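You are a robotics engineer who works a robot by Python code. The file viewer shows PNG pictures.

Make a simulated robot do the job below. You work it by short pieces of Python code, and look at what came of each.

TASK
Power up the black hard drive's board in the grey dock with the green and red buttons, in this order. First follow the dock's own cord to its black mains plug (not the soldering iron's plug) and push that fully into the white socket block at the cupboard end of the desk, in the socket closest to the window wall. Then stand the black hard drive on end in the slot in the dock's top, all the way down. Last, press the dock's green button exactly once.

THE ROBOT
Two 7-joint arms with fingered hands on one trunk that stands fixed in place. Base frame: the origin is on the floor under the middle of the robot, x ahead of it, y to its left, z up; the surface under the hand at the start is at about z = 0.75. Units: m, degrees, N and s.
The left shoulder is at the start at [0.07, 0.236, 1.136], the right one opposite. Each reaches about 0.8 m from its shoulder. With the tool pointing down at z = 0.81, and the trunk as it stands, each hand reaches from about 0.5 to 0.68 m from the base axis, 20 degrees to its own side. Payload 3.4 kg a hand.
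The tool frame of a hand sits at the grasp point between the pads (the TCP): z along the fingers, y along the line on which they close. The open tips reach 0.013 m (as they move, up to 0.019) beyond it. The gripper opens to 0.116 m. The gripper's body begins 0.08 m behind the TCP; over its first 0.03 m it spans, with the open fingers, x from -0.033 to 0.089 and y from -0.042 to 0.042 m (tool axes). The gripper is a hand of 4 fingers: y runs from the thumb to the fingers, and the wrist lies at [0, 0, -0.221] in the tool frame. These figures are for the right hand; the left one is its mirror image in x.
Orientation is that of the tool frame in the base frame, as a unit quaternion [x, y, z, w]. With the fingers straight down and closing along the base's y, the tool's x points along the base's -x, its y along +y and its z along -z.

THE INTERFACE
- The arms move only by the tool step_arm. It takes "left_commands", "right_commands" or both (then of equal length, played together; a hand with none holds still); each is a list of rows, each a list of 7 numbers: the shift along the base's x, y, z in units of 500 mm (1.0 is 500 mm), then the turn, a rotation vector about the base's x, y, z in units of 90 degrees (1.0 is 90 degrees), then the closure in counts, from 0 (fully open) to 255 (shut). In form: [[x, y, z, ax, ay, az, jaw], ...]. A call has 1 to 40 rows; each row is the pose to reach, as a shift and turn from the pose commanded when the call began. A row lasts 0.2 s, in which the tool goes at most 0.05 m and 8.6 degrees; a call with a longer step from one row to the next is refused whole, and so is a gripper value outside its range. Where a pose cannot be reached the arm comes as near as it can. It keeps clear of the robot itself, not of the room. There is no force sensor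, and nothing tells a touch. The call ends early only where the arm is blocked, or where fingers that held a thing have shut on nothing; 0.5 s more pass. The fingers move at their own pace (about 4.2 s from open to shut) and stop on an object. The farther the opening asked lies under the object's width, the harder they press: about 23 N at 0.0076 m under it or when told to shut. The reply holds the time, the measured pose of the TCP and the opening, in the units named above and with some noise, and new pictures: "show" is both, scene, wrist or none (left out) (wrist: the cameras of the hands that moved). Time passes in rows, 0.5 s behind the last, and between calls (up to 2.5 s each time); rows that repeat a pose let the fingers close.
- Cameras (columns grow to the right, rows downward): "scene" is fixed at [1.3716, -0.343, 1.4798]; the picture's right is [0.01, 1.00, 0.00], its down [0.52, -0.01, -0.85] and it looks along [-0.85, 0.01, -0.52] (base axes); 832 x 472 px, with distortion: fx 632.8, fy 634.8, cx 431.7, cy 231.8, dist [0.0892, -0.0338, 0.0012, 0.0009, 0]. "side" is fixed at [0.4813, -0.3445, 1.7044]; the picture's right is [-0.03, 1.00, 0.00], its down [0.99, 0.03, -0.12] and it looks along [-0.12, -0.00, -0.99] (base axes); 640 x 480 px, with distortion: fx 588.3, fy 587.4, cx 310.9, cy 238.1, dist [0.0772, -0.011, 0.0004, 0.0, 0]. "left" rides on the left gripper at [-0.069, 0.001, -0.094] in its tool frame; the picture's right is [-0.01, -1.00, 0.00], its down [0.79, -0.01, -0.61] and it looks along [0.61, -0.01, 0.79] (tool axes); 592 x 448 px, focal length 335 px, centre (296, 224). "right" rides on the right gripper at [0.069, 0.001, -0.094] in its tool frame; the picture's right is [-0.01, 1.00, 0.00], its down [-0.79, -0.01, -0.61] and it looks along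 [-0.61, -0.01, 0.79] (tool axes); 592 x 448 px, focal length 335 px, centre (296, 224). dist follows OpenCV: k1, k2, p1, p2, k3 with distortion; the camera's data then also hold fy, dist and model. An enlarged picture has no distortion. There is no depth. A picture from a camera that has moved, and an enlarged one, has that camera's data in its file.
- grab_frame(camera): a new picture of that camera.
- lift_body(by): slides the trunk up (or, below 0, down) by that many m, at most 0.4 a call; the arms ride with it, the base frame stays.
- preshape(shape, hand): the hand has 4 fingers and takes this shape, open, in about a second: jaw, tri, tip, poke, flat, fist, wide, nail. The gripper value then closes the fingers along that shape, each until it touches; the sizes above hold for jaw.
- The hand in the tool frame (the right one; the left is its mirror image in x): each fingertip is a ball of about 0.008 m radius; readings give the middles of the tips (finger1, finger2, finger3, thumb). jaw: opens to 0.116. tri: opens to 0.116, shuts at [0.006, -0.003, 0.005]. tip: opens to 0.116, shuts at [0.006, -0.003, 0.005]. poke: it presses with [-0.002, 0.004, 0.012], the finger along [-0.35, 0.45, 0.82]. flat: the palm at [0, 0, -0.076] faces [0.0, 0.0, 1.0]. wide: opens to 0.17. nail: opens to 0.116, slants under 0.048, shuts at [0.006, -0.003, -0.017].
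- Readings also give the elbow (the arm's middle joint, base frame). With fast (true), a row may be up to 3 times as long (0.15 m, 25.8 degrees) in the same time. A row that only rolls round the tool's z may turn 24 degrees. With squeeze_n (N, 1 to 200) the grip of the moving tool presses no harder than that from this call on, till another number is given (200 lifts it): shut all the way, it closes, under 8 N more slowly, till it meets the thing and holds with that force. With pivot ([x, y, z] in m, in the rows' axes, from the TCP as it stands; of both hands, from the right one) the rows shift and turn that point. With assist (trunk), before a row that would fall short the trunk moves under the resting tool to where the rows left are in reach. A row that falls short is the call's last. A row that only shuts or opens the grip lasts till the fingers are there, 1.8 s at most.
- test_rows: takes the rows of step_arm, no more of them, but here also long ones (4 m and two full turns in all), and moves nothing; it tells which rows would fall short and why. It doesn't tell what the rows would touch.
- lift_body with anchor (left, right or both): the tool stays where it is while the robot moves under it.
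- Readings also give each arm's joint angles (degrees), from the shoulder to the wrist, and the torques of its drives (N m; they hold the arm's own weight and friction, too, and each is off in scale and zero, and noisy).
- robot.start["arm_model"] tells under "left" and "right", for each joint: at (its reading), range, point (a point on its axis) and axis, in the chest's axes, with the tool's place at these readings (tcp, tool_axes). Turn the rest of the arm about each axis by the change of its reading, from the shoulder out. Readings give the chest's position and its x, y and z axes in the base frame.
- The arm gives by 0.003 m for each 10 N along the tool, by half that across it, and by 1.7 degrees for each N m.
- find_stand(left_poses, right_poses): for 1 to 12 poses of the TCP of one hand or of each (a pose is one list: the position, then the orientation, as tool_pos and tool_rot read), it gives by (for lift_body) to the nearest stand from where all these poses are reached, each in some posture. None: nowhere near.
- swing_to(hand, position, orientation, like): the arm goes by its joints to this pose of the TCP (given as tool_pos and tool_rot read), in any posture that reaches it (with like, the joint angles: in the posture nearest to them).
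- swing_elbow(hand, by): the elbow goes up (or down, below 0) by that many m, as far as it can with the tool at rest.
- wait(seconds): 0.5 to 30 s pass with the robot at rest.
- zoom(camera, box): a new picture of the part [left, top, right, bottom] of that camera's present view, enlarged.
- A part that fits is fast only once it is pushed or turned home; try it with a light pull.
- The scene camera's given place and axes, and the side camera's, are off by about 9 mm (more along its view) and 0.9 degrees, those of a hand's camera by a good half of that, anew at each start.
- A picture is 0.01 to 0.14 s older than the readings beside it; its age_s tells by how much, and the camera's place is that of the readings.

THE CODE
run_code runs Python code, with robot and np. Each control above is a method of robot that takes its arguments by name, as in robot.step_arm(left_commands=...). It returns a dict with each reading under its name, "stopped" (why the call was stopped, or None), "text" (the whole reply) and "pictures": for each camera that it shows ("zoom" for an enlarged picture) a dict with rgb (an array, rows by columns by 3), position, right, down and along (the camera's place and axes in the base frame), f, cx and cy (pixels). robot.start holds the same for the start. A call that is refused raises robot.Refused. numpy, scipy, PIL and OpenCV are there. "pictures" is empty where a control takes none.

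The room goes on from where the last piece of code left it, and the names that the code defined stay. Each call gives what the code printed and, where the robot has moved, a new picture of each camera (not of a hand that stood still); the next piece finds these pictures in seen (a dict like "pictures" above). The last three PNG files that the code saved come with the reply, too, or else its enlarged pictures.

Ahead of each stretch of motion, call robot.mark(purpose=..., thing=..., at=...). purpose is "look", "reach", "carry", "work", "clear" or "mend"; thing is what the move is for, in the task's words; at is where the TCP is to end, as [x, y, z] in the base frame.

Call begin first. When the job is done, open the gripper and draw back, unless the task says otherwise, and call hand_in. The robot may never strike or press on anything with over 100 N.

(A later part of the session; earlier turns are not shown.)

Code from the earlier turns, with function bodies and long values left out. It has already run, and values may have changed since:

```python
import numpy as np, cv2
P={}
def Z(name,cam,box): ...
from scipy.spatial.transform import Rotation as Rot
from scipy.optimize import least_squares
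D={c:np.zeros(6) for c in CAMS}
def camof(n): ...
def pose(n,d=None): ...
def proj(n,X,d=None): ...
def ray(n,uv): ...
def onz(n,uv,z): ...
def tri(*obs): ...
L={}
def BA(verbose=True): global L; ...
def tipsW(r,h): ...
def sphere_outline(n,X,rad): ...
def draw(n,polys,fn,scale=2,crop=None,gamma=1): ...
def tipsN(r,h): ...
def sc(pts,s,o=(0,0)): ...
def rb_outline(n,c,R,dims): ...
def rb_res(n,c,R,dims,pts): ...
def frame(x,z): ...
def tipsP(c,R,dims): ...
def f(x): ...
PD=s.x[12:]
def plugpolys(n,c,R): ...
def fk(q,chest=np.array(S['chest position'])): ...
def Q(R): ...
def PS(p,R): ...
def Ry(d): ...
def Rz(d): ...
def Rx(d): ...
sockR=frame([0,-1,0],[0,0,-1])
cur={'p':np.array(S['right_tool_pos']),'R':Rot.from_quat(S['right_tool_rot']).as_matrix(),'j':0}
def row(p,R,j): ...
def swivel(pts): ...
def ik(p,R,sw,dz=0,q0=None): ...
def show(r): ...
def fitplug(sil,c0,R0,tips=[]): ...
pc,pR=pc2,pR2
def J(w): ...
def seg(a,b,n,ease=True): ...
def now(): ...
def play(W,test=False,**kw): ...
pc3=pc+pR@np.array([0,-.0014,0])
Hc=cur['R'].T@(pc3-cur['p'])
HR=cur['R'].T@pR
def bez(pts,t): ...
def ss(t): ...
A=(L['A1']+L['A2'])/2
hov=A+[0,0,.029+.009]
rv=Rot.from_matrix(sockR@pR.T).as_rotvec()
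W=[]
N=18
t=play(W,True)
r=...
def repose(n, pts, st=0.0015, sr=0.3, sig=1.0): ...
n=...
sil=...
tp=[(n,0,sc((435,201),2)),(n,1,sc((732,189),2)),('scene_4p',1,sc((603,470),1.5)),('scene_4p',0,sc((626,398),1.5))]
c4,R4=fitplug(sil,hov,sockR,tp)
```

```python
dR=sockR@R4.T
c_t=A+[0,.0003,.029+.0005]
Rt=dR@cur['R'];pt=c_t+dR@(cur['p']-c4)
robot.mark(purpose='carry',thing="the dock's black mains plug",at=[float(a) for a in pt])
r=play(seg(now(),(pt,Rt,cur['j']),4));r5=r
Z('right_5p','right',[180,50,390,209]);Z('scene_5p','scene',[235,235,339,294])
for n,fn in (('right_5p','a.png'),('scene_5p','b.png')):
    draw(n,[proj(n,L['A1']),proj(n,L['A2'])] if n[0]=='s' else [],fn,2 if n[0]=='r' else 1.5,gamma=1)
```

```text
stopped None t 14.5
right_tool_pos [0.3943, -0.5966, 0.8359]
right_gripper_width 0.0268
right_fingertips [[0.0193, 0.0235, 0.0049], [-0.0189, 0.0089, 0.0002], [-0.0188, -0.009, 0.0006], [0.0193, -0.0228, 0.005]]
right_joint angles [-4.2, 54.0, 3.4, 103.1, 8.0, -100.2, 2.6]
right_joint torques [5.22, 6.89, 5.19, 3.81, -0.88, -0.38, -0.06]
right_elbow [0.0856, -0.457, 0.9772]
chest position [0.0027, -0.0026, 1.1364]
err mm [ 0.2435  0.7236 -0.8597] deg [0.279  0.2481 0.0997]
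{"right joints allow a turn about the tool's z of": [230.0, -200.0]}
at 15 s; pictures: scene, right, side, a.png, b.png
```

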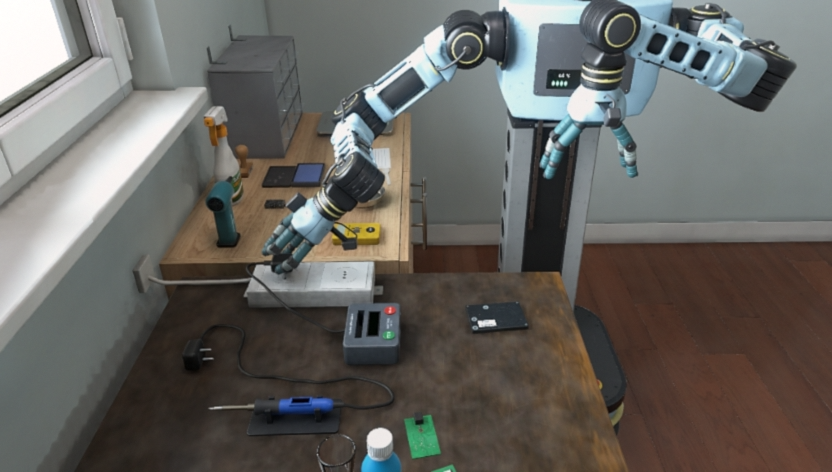

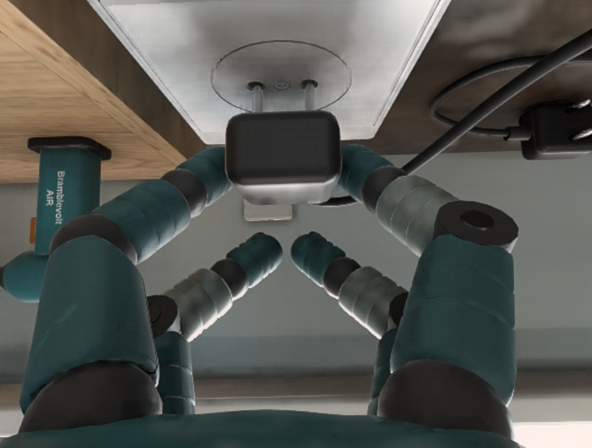

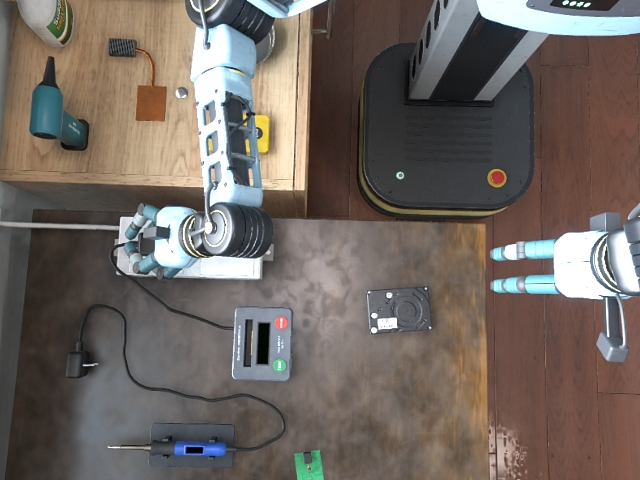

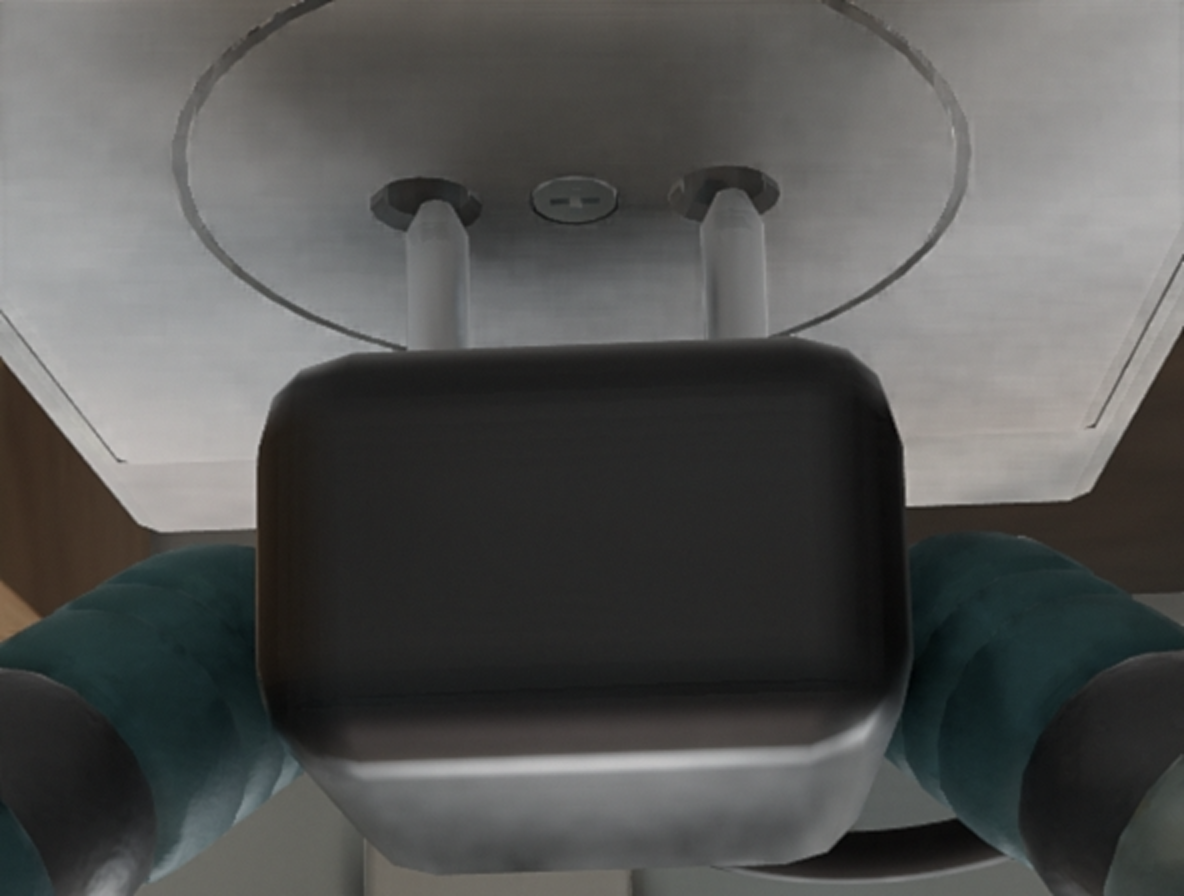

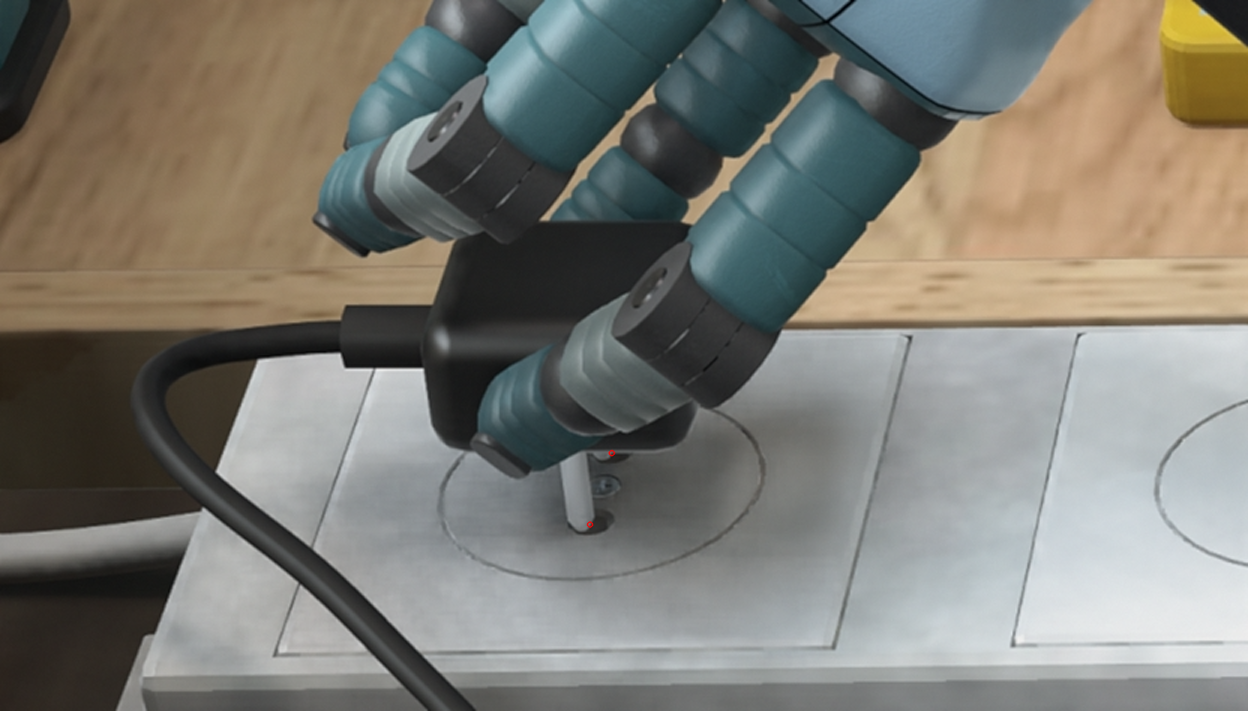

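```python
p0=cur['p'].copy();Rt=cur['R'];j=J(.016)
W=[(p0+np.array(d)/1000,Rt,j) for d in [(-.4,.8,-1.5),(-.5,.9,-4),(-.5,.8,-7),(-.5,.6,-10),(-.5,.4,-13),(-.5,.2,-16),(-.5,0,-18.5),(-.5,0,-20)]]
robot.mark(purpose='work',thing="the dock's black mains plug",at=[float(a) for a in W[-1][0]])
r=play(W);r6=r
Z('right_6p','right',[180,50,390,209]);Z('scene_6p','scene',[235,235,339,294])
for n,fn in (('right_6p','a.png'),('scene_6p','b.png')):
    draw(n,plugpolys(n,A+[0,0,.012],sockR)[:1] if n[0]=='s' else [],fn,2 if n[0]=='r' else 1.5,gamma=.8)
```

```text
stopped None t 16.4
right_tool_pos [0.3933, -0.5952, 0.8231]
right_gripper_width 0.0249
right_fingertips [[0.0193, 0.0235, 0.0049], [-0.0187, 0.0052, -0.0011], [-0.0193, -0.0051, -0.001], [0.0181, -0.0214, 0.0031]]
right_joint angles [-4.0, 52.9, 2.0, 101.3, 6.8, -98.3, 3.6]
right_joint torques [1.6, 2.2, 1.18, 0.7, 1.19, 0.09, -0.03]
right_elbow [0.084, -0.4561, 0.9701]
chest position [0.0013, -0.0004, 1.1363]
err mm [-0.2565  2.1236  6.3403] deg [ 0.0542 -0.0369  0.0447]
{"right joints allow a turn about the tool's z of": [230.0, -200.0]}
at 16 s; pictures: scene, right, side, a.png, b.png
```

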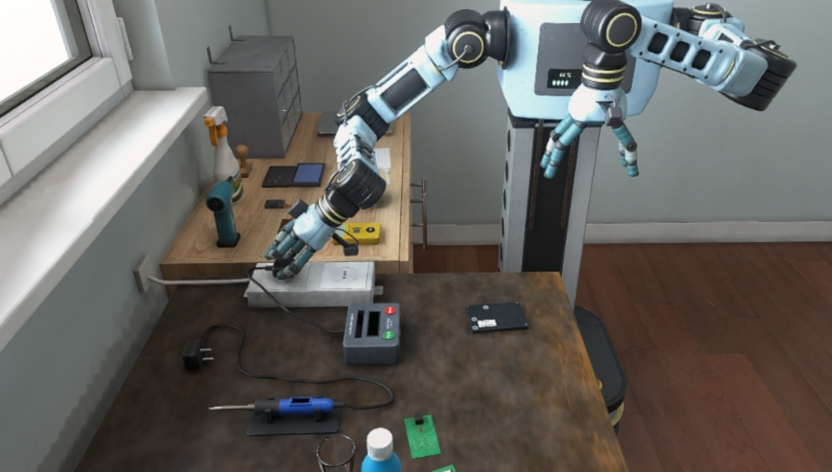

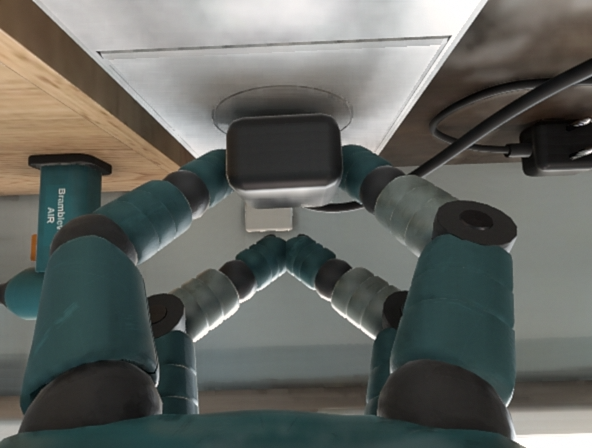

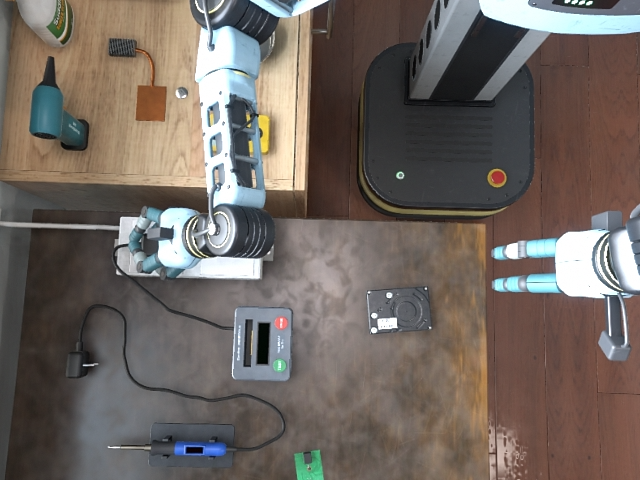

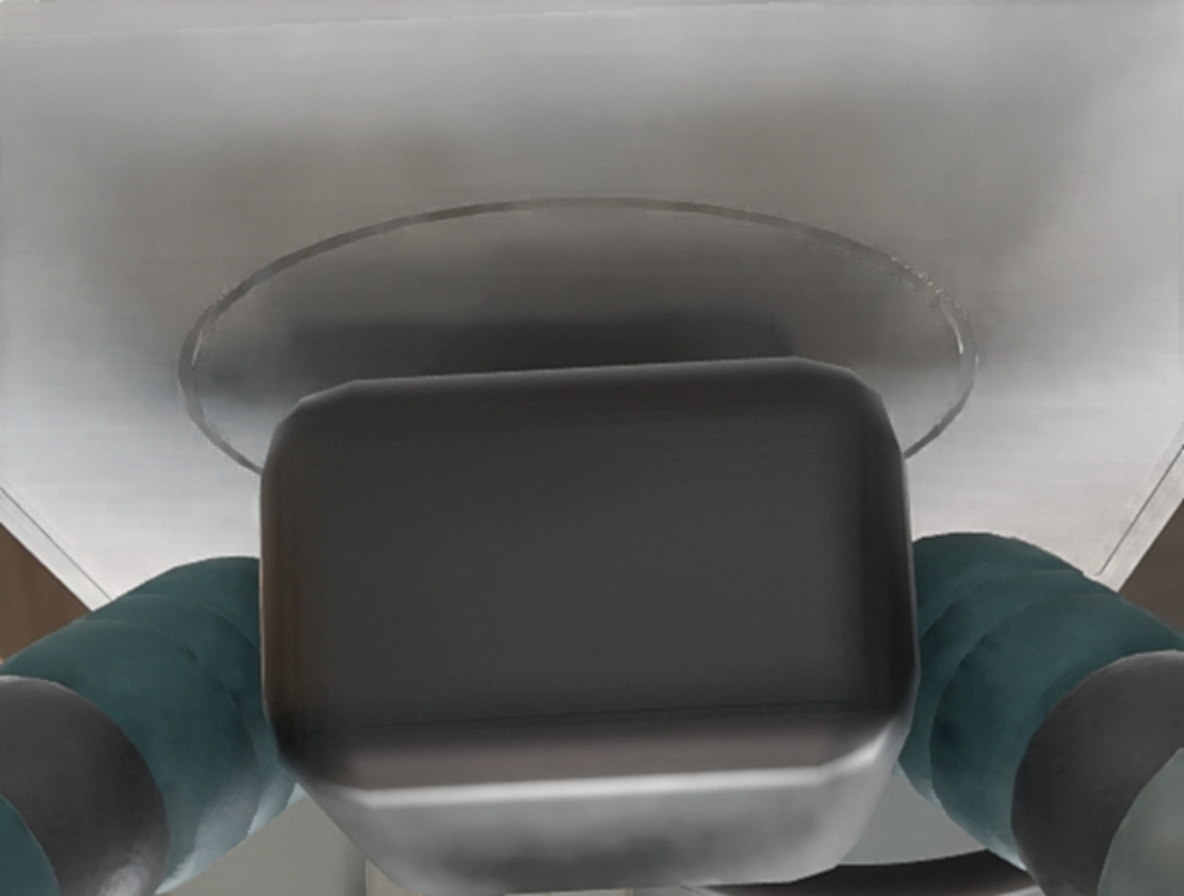

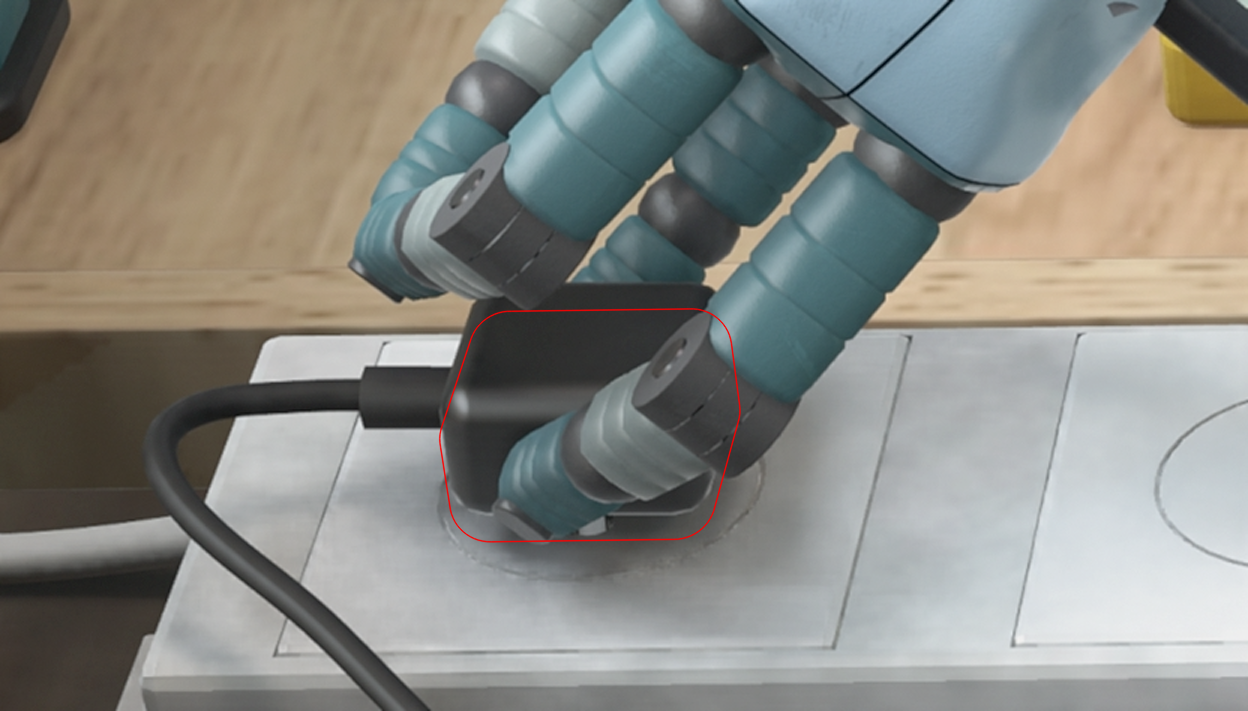

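```python
def force(r,r0):
    q=np.array(r['right_joint angles']);Jm=np.stack([(fk(q+.01*np.eye(7)[i])[0]-fk(q)[0])/np.radians(.01) for i in range(7)],1)
    return np.linalg.lstsq(Jm.T,np.array(r['right_joint torques'])-r0['right_joint torques'],rcond=None)[0]
print(force(r6,r5))
W=[(p0+np.array(d)/1000,Rt,j) for d in [(-.4,-.6,-22),(-.3,-1.1,-24),(-.2,-1.4,-26),(-.2,-1.7,-28),(-.2,-1.9,-29)]]
robot.mark(purpose='work',thing="the dock's black mains plug",at=[float(a) for a in W[-1][0]])
r=play(W);r7=r;print(force(r7,r5))
Z('right_7p','right',[180,50,390,209]);Z('scene_7p','scene',[235,235,339,294])
for n,fn in (('right_7p','a.png'),('scene_7p','b.png')):
    draw(n,plugpolys(n,A+[0,0,.012],sockR)[:1] if n[0]=='s' else [],fn,2 if n[0]=='r' else 1.5,gamma=.8)
```

```text
[  3.2034  -2.6519 -15.6249]
stopped None t 17.7
right_tool_pos [0.394, -0.5952, 0.8185]
right_gripper_width 0.0252
right_fingertips [[0.0193, 0.0235, 0.0049], [-0.0187, 0.0052, -0.0011], [-0.0193, -0.0051, -0.001], [0.0181, -0.0214, 0.0031]]
right_joint angles [-4.0, 52.5, 1.5, 100.3, 6.4, -97.1, 3.9]
right_joint torques [-0.2, 0.72, -0.23, -1.21, 1.87, 0.46, -0.09]
right_elbow [0.0899, -0.4537, 0.9674]
chest position [0.0004, 0.0016, 1.1372]
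err mm [ 0.1435  4.0236 10.7403] deg [ 0.2001 -0.3364  0.1733]
{"right joints allow a turn about the tool's z of": [220.0, -200.0]}
[  4.9526  -6.182  -23.1234]
at 18 s; pictures: scene, right, side, a.png, b.png
```

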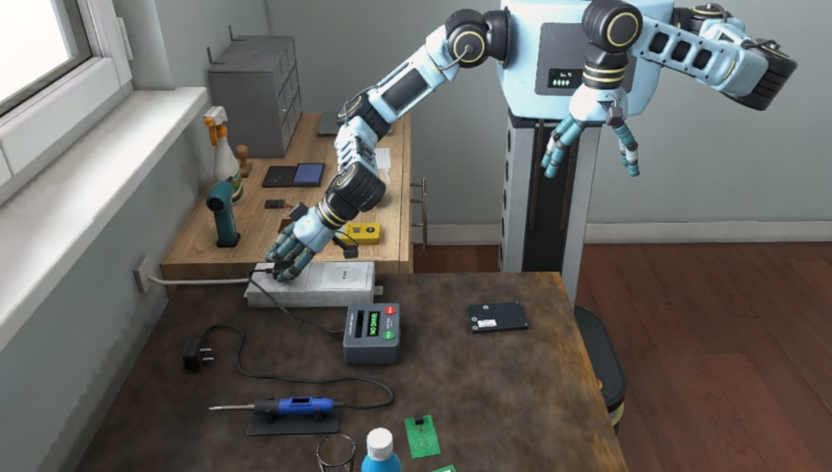

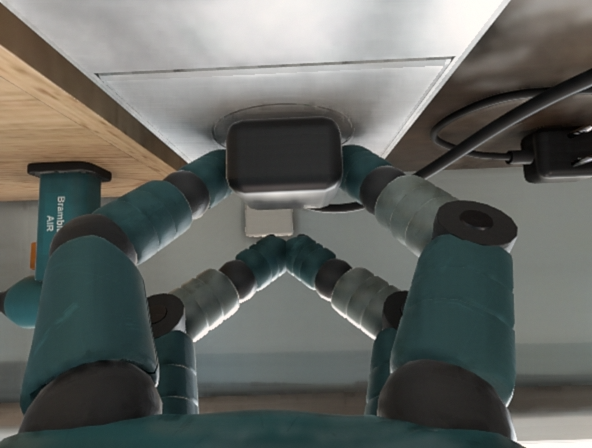

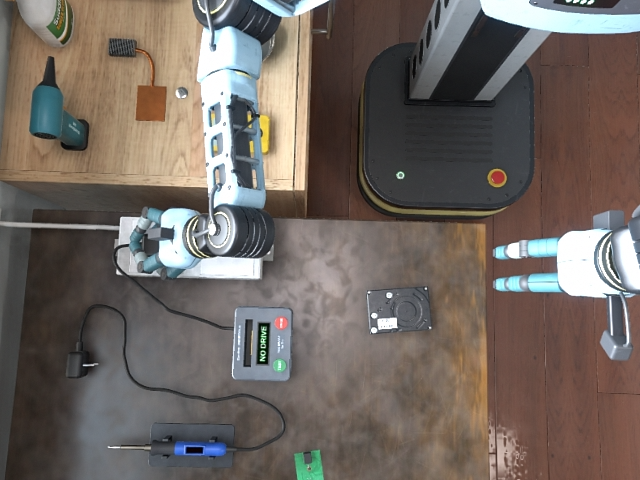

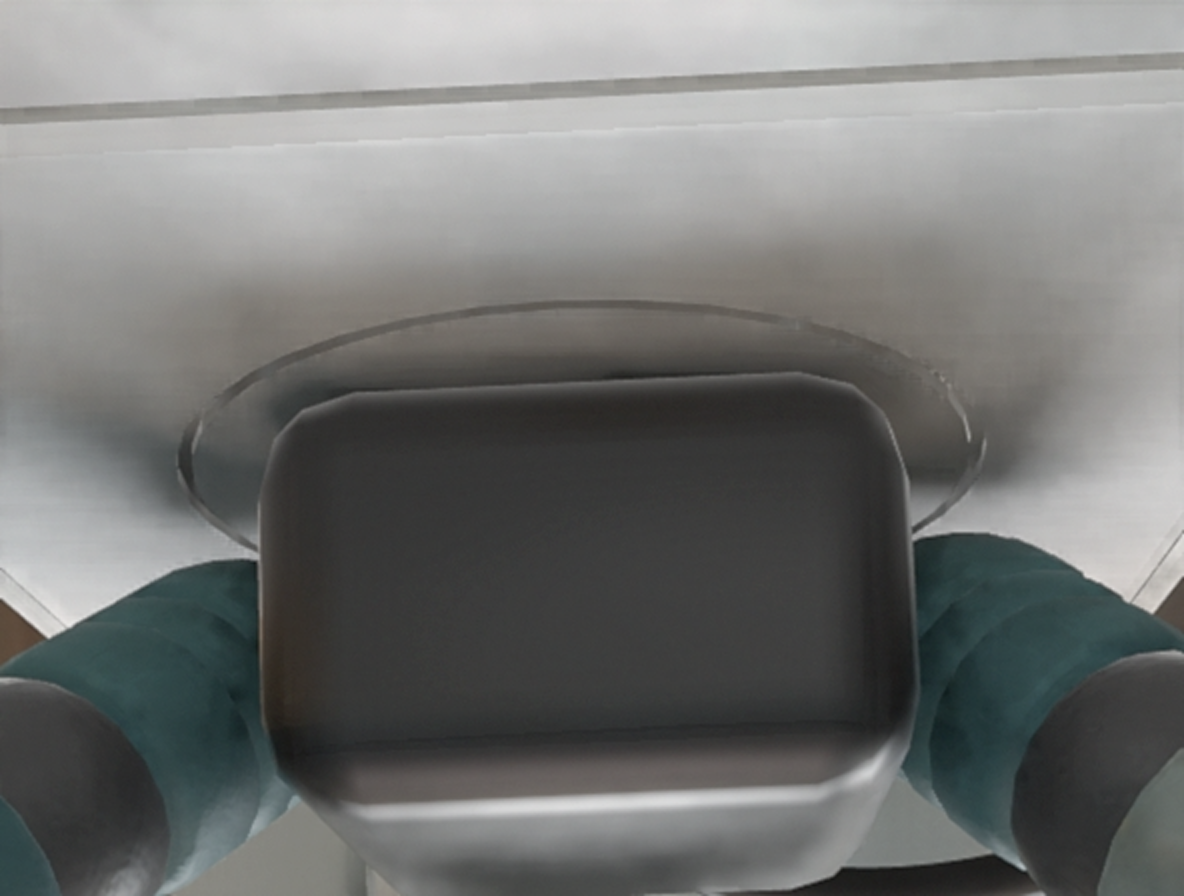

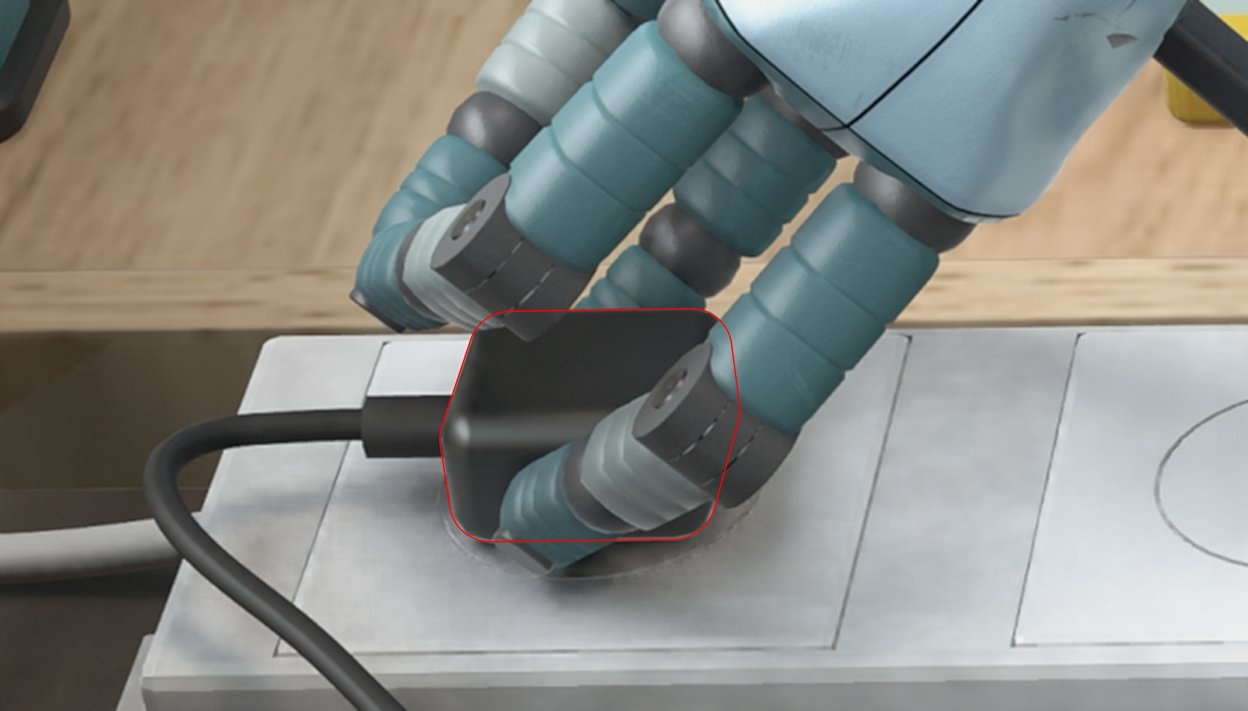

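```python
pt=np.array([.3938,-.5955,.8222])
robot.mark(purpose='work',thing="the dock's black mains plug",at=[float(a) for a in pt])
r=play(seg(now(),(pt,Rt,j),4));r8=r;print(force(r8,r5))
Z('scene_8p','scene',[235,235,339,294]);n='scene_8p'
draw(n,plugpolys(n,A+[0,0,.012],sockR)[:1],'b.png',1.5,gamma=.8)
```

```text
stopped None t 18.7
right_tool_pos [0.3937, -0.5961, 0.8186]
right_gripper_width 0.0251
right_fingertips [[0.0193, 0.0235, 0.0049], [-0.0187, 0.0052, -0.0011], [-0.0193, -0.0051, -0.001], [0.0181, -0.0226, 0.0043]]
right_joint angles [-4.3, 52.8, 2.0, 101.7, 6.8, -98.5, 3.6]
right_joint torques [5.93, 7.83, 5.94, 6.28, -1.14, 0.01, 0.03]
right_elbow [0.088, -0.4562, 0.9678]
chest position [0.0023, -0.0039, 1.136]
err mm [-0.1 -0.6 -3.6] deg [0.4904 0.3112 0.2512]
{"right joints allow a turn about the tool's z of": [230.0, -200.0]}
[-0.9247  4.5315  5.5934]
at 19 s; pictures: scene, left, side, b.png
```

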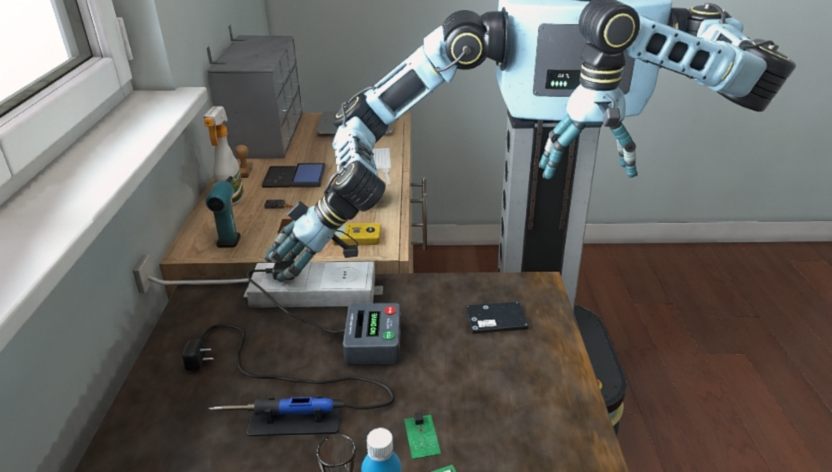

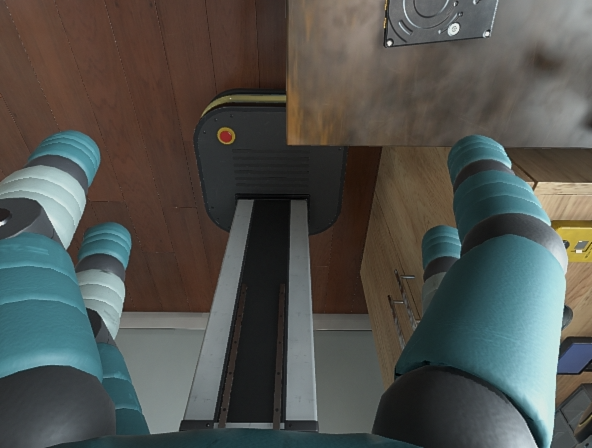

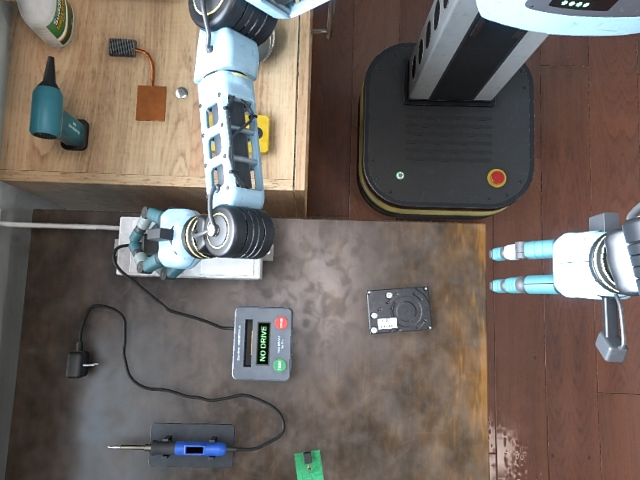

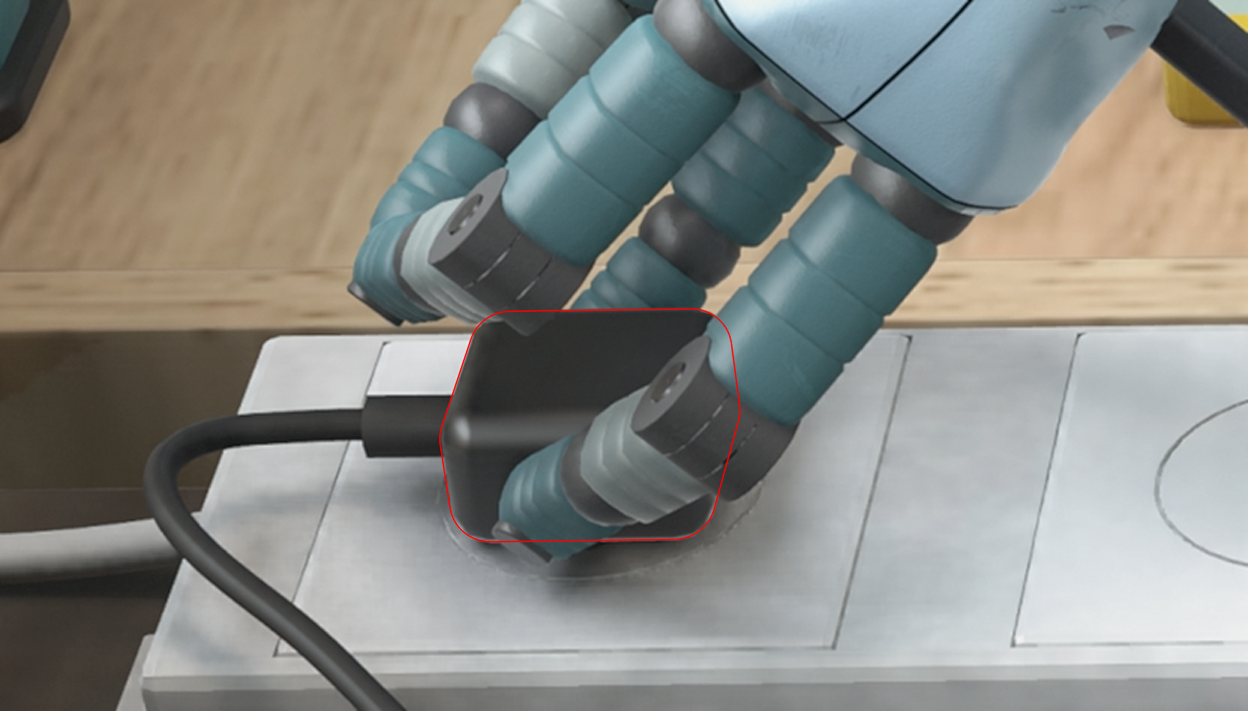

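```python
zt=L['s1'][2]
DC=np.array([onz('side_h',uv,zt) for uv in [(104,113),(497,83),(526,361),(129,391)]]);print(DC)
dc=DC.mean(0);du=(DC[1]-DC[0]+DC[2]-DC[3]);du/=np.linalg.norm(du);print(dc,du)
slot=np.mean([L[k] for k in('t1','t2','t3','t4')],0);print(slot)
def ikb(p,R,sw,dz,seeds):
    best=None
    for q0 in seeds:
        o=ik(p,R,sw,dz,q0)
        if best is None or o[1]+abs(o[3]-sw)*.05<best[1]+abs(best[3]-sw)*.05: best=o
        if best[1]<.1 and abs(best[3]-sw)<1: break
    return best
seeds=[[40,30,0,50,30,-80,a] for a in (0,120,-120)]
LP=np.array([-.019,0,.005])
for nm,al,sg in (('U',40,-1),('M',65,1)):
    a=np.radians(al);Rg=frame([0,0,1],du*np.sin(a)+np.array([0,0,-np.cos(a)]));pg=dc-.01*du-Rg@LP
    Rf=frame([0,-sg,0],[0,sg*np.cos(a),-np.sin(a)]);pf=slot+[0,-sg*.004,-.034+.06]-Rf@LP
    for dz in (0,-.1):
        for k,p,R in (('pick',pg,Rg),('above',pf+[0,0,.042],Rf),('seat',pf,Rf)):
            for sw in (0,45): print(nm,dz,k,*ikb(p,R,sw,dz,seeds))
Rg=frame(-du,[0,0,-1]);Rf=frame([0,0,1],[0,-1,0])
for dz in (0,-.1):
    for k,p,R in (('pick',dc-.021*du+[0,0,.004],Rg),('seat',slot+[0,.008,.037],Rf)):
        for sw in (0,45): print('U0',dz,k,*ikb(p,R,sw,dz,seeds))
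```

```text
[[ 0.4532 -0.2543  0.7597]
 [ 0.4426 -0.1552  0.7597]
 [ 0.5119 -0.1475  0.7597]
 [ 0.5223 -0.2468  0.7597]]
[ 0.4825 -0.2009  0.7597] [-0.1053  0.9944  0.    ]
[ 0.5403 -0.4373  0.7922]
U 0 pick [  24.    6.   13.   80.   41. -113.   -6.] 0.0 [ 0.205 -0.27   0.899] 0
U 0 pick [ 27.  35. -23.  80.  80. -90.   7.] 0.0 [ 0.196 -0.386  0.943] 45
U 0 above [  33.    1.    1.   75.  -51. -101.  -15.] 0.0 [ 0.243 -0.241  0.923] 0
U 0 above [  42.   28.  -36.   75.   -7. -113.    8.] 0.0 [ 0.254 -0.349  0.966] 45
U 0 seat [ 32.   1.   1.  70. -50. -96.  -9.] 0.0 [ 0.237 -0.24   0.918] 0
U 0 seat [  40.   26.  -38.   70.   -7. -108.   12.] 0.0 [ 0.25  -0.34   0.956] 45
U -0.1 pick [  29.   20.   -0.   90.   65. -115.   15.] 0.1 [ 0.218 -0.331  0.825] 18
U -0.1 pick [ 33.  40. -20.  90.  87. -98.  20.] 0.0 [ 0.209 -0.404  0.868] 45
U -0.1 above [  41.    1.    1.   82.  -54. -110.  -27.] 0.0 [ 0.271 -0.241  0.849] 0
U -0.1 above [  41.    9.   -7.   82.  -44. -115.  -22.] 0.2 [ 0.27  -0.274  0.852] 11
U -0.1 seat [  37.    1.    1.   80.  -53. -106.  -22.] 0.0 [ 0.258 -0.241  0.836] 0
U -0.1 seat [  39.   15.  -15.   80.  -32. -115.  -12.] 0.2 [ 0.258 -0.301  0.846] 21
M 0 pick [  29.   11.   19.   56.   61. -113.  -15.] 0.0 [ 0.223 -0.297  0.916] 0
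M 0 pick [ 30.  33. -21.  56. 103. -94. -12.] 0.0 [ 0.21  -0.375  0.945] 45
M 0 above [  63.   31.   15.   29.   22. -109.  151.] 0.0 [ 0.288 -0.384  1.056] 0
M 0 above [  65.   42.  -30.   29.   68. -102.  158.] 0.0 [ 0.272 -0.41   1.069] 45
M 0 seat [ 68.  33.   2.  11.  31. -97. 147.] 0.5 [ 0.293 -0.387  1.079] 0
M 0 seat [ 70.  37. -40.  11.  72. -94. 149.] 0.5 [ 0.292 -0.387  1.079] 45
M -0.1 pick [  28.   18.   10.   74.   80. -115.    6.] 0.1 [ 0.215 -0.325  0.82 ] 11
M -0.1 pick [ 29.  39. -17.  74. 108. -96.   4.] 0.0 [ 0.2   -0.402  0.86 ] 45
M -0.1 above [  72.   42.  -20.   34.   57. -115.  163.] 0.4 [ 0.278 -0.412  0.998] 31
M -0.1 above [  75.   46.  -35.   34.   72. -112.  165.] 0.0 [ 0.271 -0.421  1.006] 45
M -0.1 seat [  66.   35.    2.   34.   36. -115.  157.] 0.3 [ 0.284 -0.396  0.971] 12
M -0.1 seat [  69.   45.  -32.   34.   70. -108.  163.] 0.0 [ 0.268 -0.42   0.986] 45
U0 0 pick [  21.   -5.    2.   92.   -5. -113.  172.] 0.0 [ 0.194 -0.215  0.892] -5
U0 0 pick [  32.   31.  -35.   92.   43. -102. -154.] 0.0 [ 0.218 -0.364  0.943] 45
U0 0 seat [  36.   -2.   -3.   39.  -89.  -93. -166.] 0.0 [ 0.254 -0.225  0.933] 0
U0 0 seat [  43.   12.  -46.   39.  -45. -106. -160.] 0.0 [ 0.268 -0.274  0.95 ] 45
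U0 -0.1 pick [  41.   33.  -33.   99.   51. -115. -150.] 0.2 [ 0.244 -0.372  0.873] 45
U0 -0.1 pick [  41.   33.  -33.   99.   51. -115. -149.] 0.0 [ 0.244 -0.372  0.873] 45
U0 -0.1 seat [ 31.  -2.  -3.  67. -90. -94. 172.] 0.9 [ 0.236 -0.227  0.817] 0
U0 -0.1 seat [ 32.   5. -12.  67. -81. -99. 172.] 1.8 [ 0.238 -0.253  0.819] 11
at 19 s; pictures: none, as the robot has not moved
```

```python
Z('scene_8h','scene',[240,140,440,290]);Z('side_8h','side',[110,180,270,300])
Tp=np.array(r8['right_tool_pos']);TR=Rot.from_quat(r8['right_tool_rot']).as_matrix()
for n,fn in (('scene_8h','a.png'),('side_8h','b.png')):
    pol=[proj(n,Tp+np.array([[x,0,-.08],[x,0,-.26]])@TR.T) for x in(-.073,-.053,-.033,0)]+[proj(n,Tp+np.array([[-.073,0,z],[0,0,z]])@TR.T) for z in (-.08,-.11,-.14,-.17,-.221)]
    draw(n,pol,fn,1.5)
```

```text
at 19 s; pictures: a.png, b.png
```

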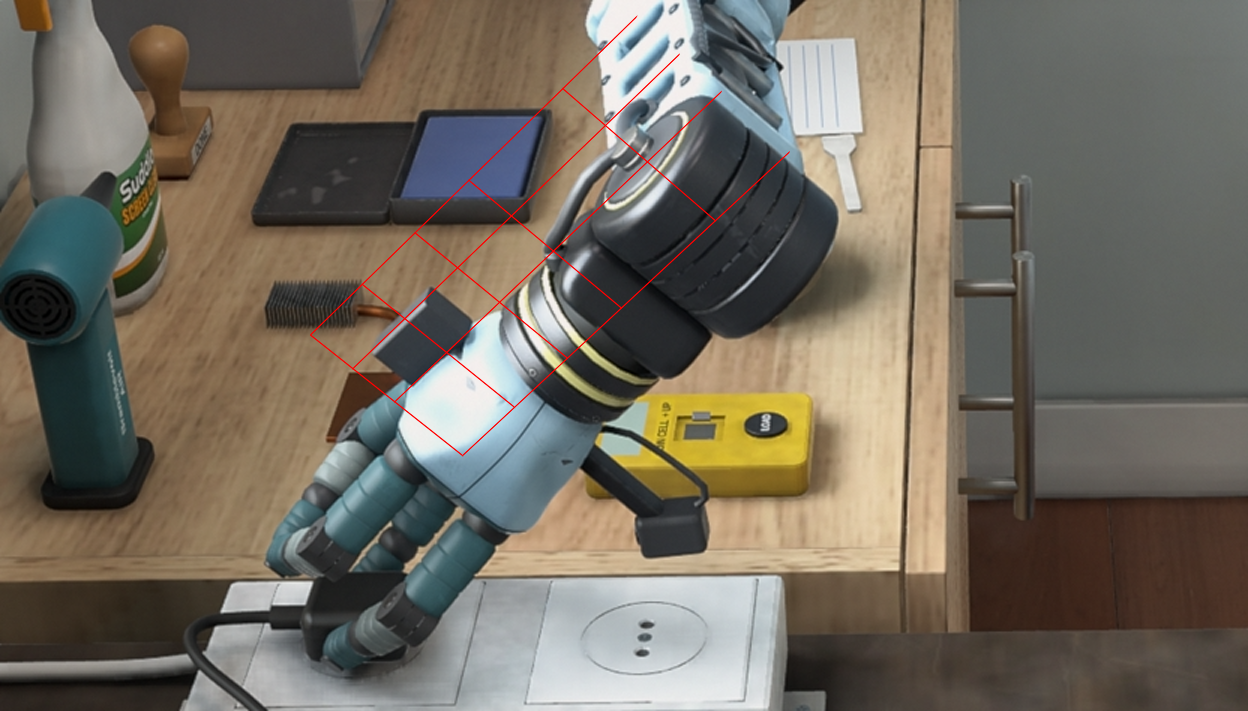

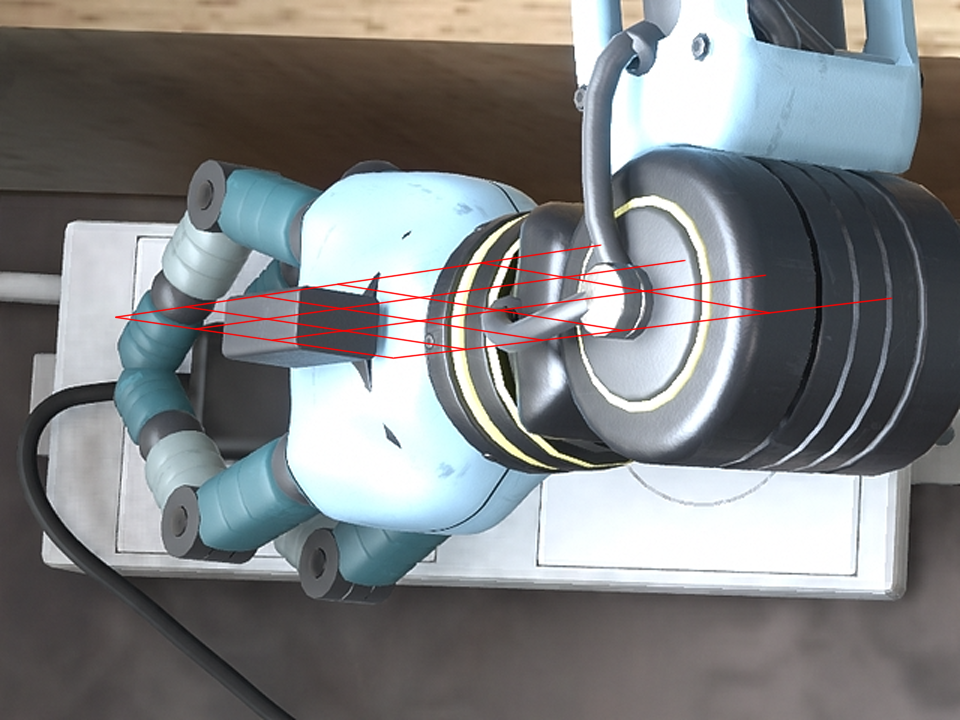

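```python
al=66;a=np.radians(al);OFF=.012
Rgd=frame([0,0,1],du*np.sin(a)+np.array([0,0,-np.cos(a)]));pin=dc-OFF*du+[0,0,-.0015];pgd=pin-Rgd@LP
Rf=frame([0,-1,0],[0,np.cos(a),-np.sin(a)]);pf=slot+[0,-.0033,-.034+.05+OFF]-Rf@LP
def path_to_drive(pre,N=20):
    p0=cur['p']+[0,0,-.001];R0=cur['R'];rv=Rot.from_matrix(Rgd@R0.T).as_rotvec();W=[]
    for i in range(1,N+1):
        t=i/N;s=.7*ss(t)+.3*t
        W.append((bez([p0,p0+[0,.01,.10],pre+[-.02,-.14,.02],pre],s),Rot.from_rotvec(rv*(.7*ss(t)+.3*t*t)).as_matrix()@R0,J(.055+(.096-.055)*min(1,t*2))))
    return W
for dz in (0,.04,.07,.1):
    up=np.array([0,0,dz]);W=path_to_drive(pgd+[0,0,.09])
    Rm=frame([0,1,0],[0,0,-1])
    W2=[(pgd+up,Rgd,100),(pgd+up+[0,0,.06],Rgd,100),(np.array([.5,-.27,.87])+up,Rz(-20)@Rm,100),(np.array([.52,-.36,.87])+up,Rz(-100)@Rm,100),(pf+up+[0,0,.045],Rf,100),(pf+up,Rf,100)]
    print(dz);t=play(W+W2,True)
```

```text
0
every row is in reach
right fingertips at the last pose, as now bent (base frame): [[0.516, -0.475, 0.805], [0.535, -0.443, 0.826], [0.545, -0.443, 0.826], [0.562, -0.475, 0.806]]
0.04
every row is in reach
right fingertips at the last pose, as now bent (base frame): [[0.516, -0.475, 0.845], [0.535, -0.443, 0.866], [0.545, -0.443, 0.866], [0.562, -0.475, 0.846]]
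0.07
every row is in reach
right fingertips at the last pose, as now bent (base frame): [[0.516, -0.475, 0.875], [0.535, -0.443, 0.896], [0.545, -0.443, 0.896], [0.562, -0.475, 0.876]]
0.1
every row is in reach
right fingertips at the last pose, as now bent (base frame): [[0.516, -0.475, 0.905], [0.535, -0.443, 0.926], [0.545, -0.443, 0.926], [0.562, -0.475, 0.906]]
at 19 s; pictures: scene, side
```

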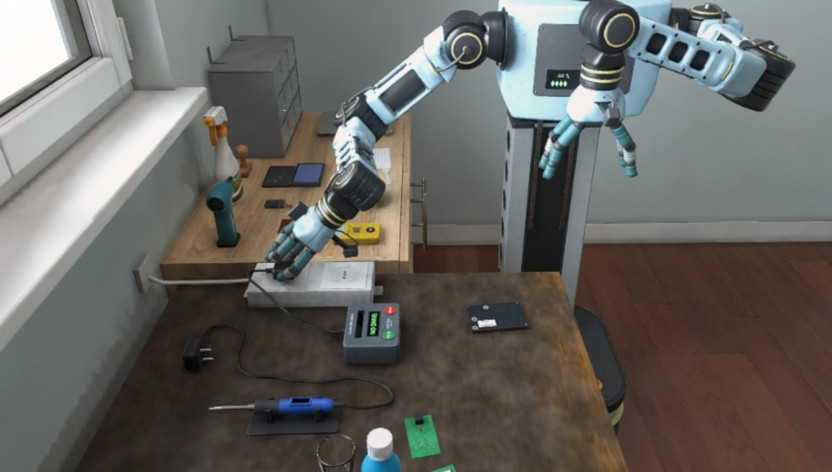

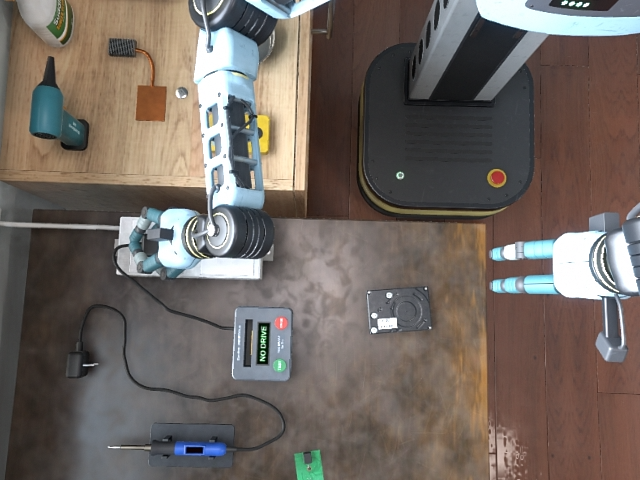

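```python
pre=pgd+[0,0,.085]
Wall=path_to_drive(pre,22)
HP=np.array([[.019,.055,.013],[.019,-.055,.013],[-.019,.055,.013],[-.019,-.055,.013],[.089,0,-.08],[-.053,0,-.092]])
for w in Wall[1::2]: print(w[0],(w[0]+HP@w[1].T)[:,2].min().round(3))
W1=[(cur['p'],cur['R'],J(.056))]+Wall[:6]
robot.mark(purpose='clear',thing="the dock's black mains plug",at=[float(a) for a in W1[-1][0]])
r=play(W1)
if not r['stopped']:
    robot.mark(purpose='reach',thing='the black hard drive',at=[float(a) for a in pgd])
    r=play(Wall[6:])
    if not r['stopped']:
        r=robot.lift_body(by=-.06);cur['p']=cur['p']+[0,0,-.06];show(r)
r9=r
Z('scene_9p','scene',[235,235,339,294]);n='scene_9p'
draw(n,plugpolys(n,A+[0,0,.012],sockR)[:1],'b.png',1.2,gamma=.8)
```

```text
[ 0.3942 -0.5929  0.8335] 0.81
[ 0.3964 -0.5835  0.8506] 0.828
[ 0.4019 -0.5624  0.8673] 0.846
[ 0.4112 -0.5273  0.8797] 0.861
[ 0.4239 -0.4791  0.8861] 0.87
[ 0.4385 -0.4222  0.8864] 0.87
[ 0.453  -0.3627  0.8823] 0.862
[ 0.4654 -0.3074  0.8762] 0.853
[ 0.4747 -0.2616  0.87  ] 0.846
[ 0.4805 -0.2285  0.8653] 0.842
[ 0.4834 -0.2097  0.8626] 0.84
stopped None t 21.4
right_tool_pos [0.4006, -0.5626, 0.868]
right_gripper_width 0.076
right_fingertips [[0.019, 0.0465, 0.0052], [-0.0186, 0.0455, 0.005], [-0.0193, -0.0464, 0.0049], [0.0177, -0.0479, 0.0038]]
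right_joint angles [2.6, 52.5, 10.6, 104.3, 23.5, -109.4, -5.6]
right_joint torques [5.6, 6.12, 4.92, 4.15, -0.35, -0.11, -0.19]
right_elbow [0.1064, -0.4552, 0.9766]
chest position [0.0029, -0.0017, 1.1364]
err mm [-1.2805 -0.1886  0.7369] deg [0.1553 0.1501 0.1972]
{"right joints allow a turn about the tool's z of": [240.0, -190.0]}
stopped None t 25.1
right_tool_pos [0.4844, -0.2082, 0.8634]
right_gripper_width 0.096
right_fingertips [[0.0188, 0.0559, 0.0052], [-0.0188, 0.0563, 0.0051], [-0.019, -0.0563, 0.005], [0.0181, -0.0559, 0.0058]]
right_joint angles [27.4, 35.8, -13.2, 72.2, 104.1, -97.6, 2.5]
right_joint torques [7.87, 3.43, 4.04, 5.84, 0.55, 0.04, -0.08]
right_elbow [0.1966, -0.3943, 0.9505]
chest position [0.0034, -0.0014, 1.1362]
err mm [0.9659 1.52   0.7987] deg [-0.1528  0.0624 -0.2011]
{"right joints allow a turn about the tool's z of": [170.0, -170.0]}
stopped None t 26.5
right_tool_pos [0.4851, -0.2093, 0.8016]
right_gripper_width 0.096
right_fingertips [[0.0188, 0.0559, 0.0052], [-0.0188, 0.0563, 0.0051], [-0.019, -0.0563, 0.005], [0.0181, -0.0559, 0.0058]]
right_joint angles [27.6, 36.1, -13.5, 72.3, 104.4, -97.4, 2.5]
right_joint torques [7.88, 3.31, 3.77, 5.3, 0.5, -0.03, -0.16]
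right_elbow [0.1972, -0.3912, 0.889]
chest position [0.0024, -0.002, 1.0758]
err mm [ 1.6659  0.42   -1.0013] deg [-0.2634  0.0327 -0.3142]
at 26 s; pictures: scene, right, left, side, b.png
```

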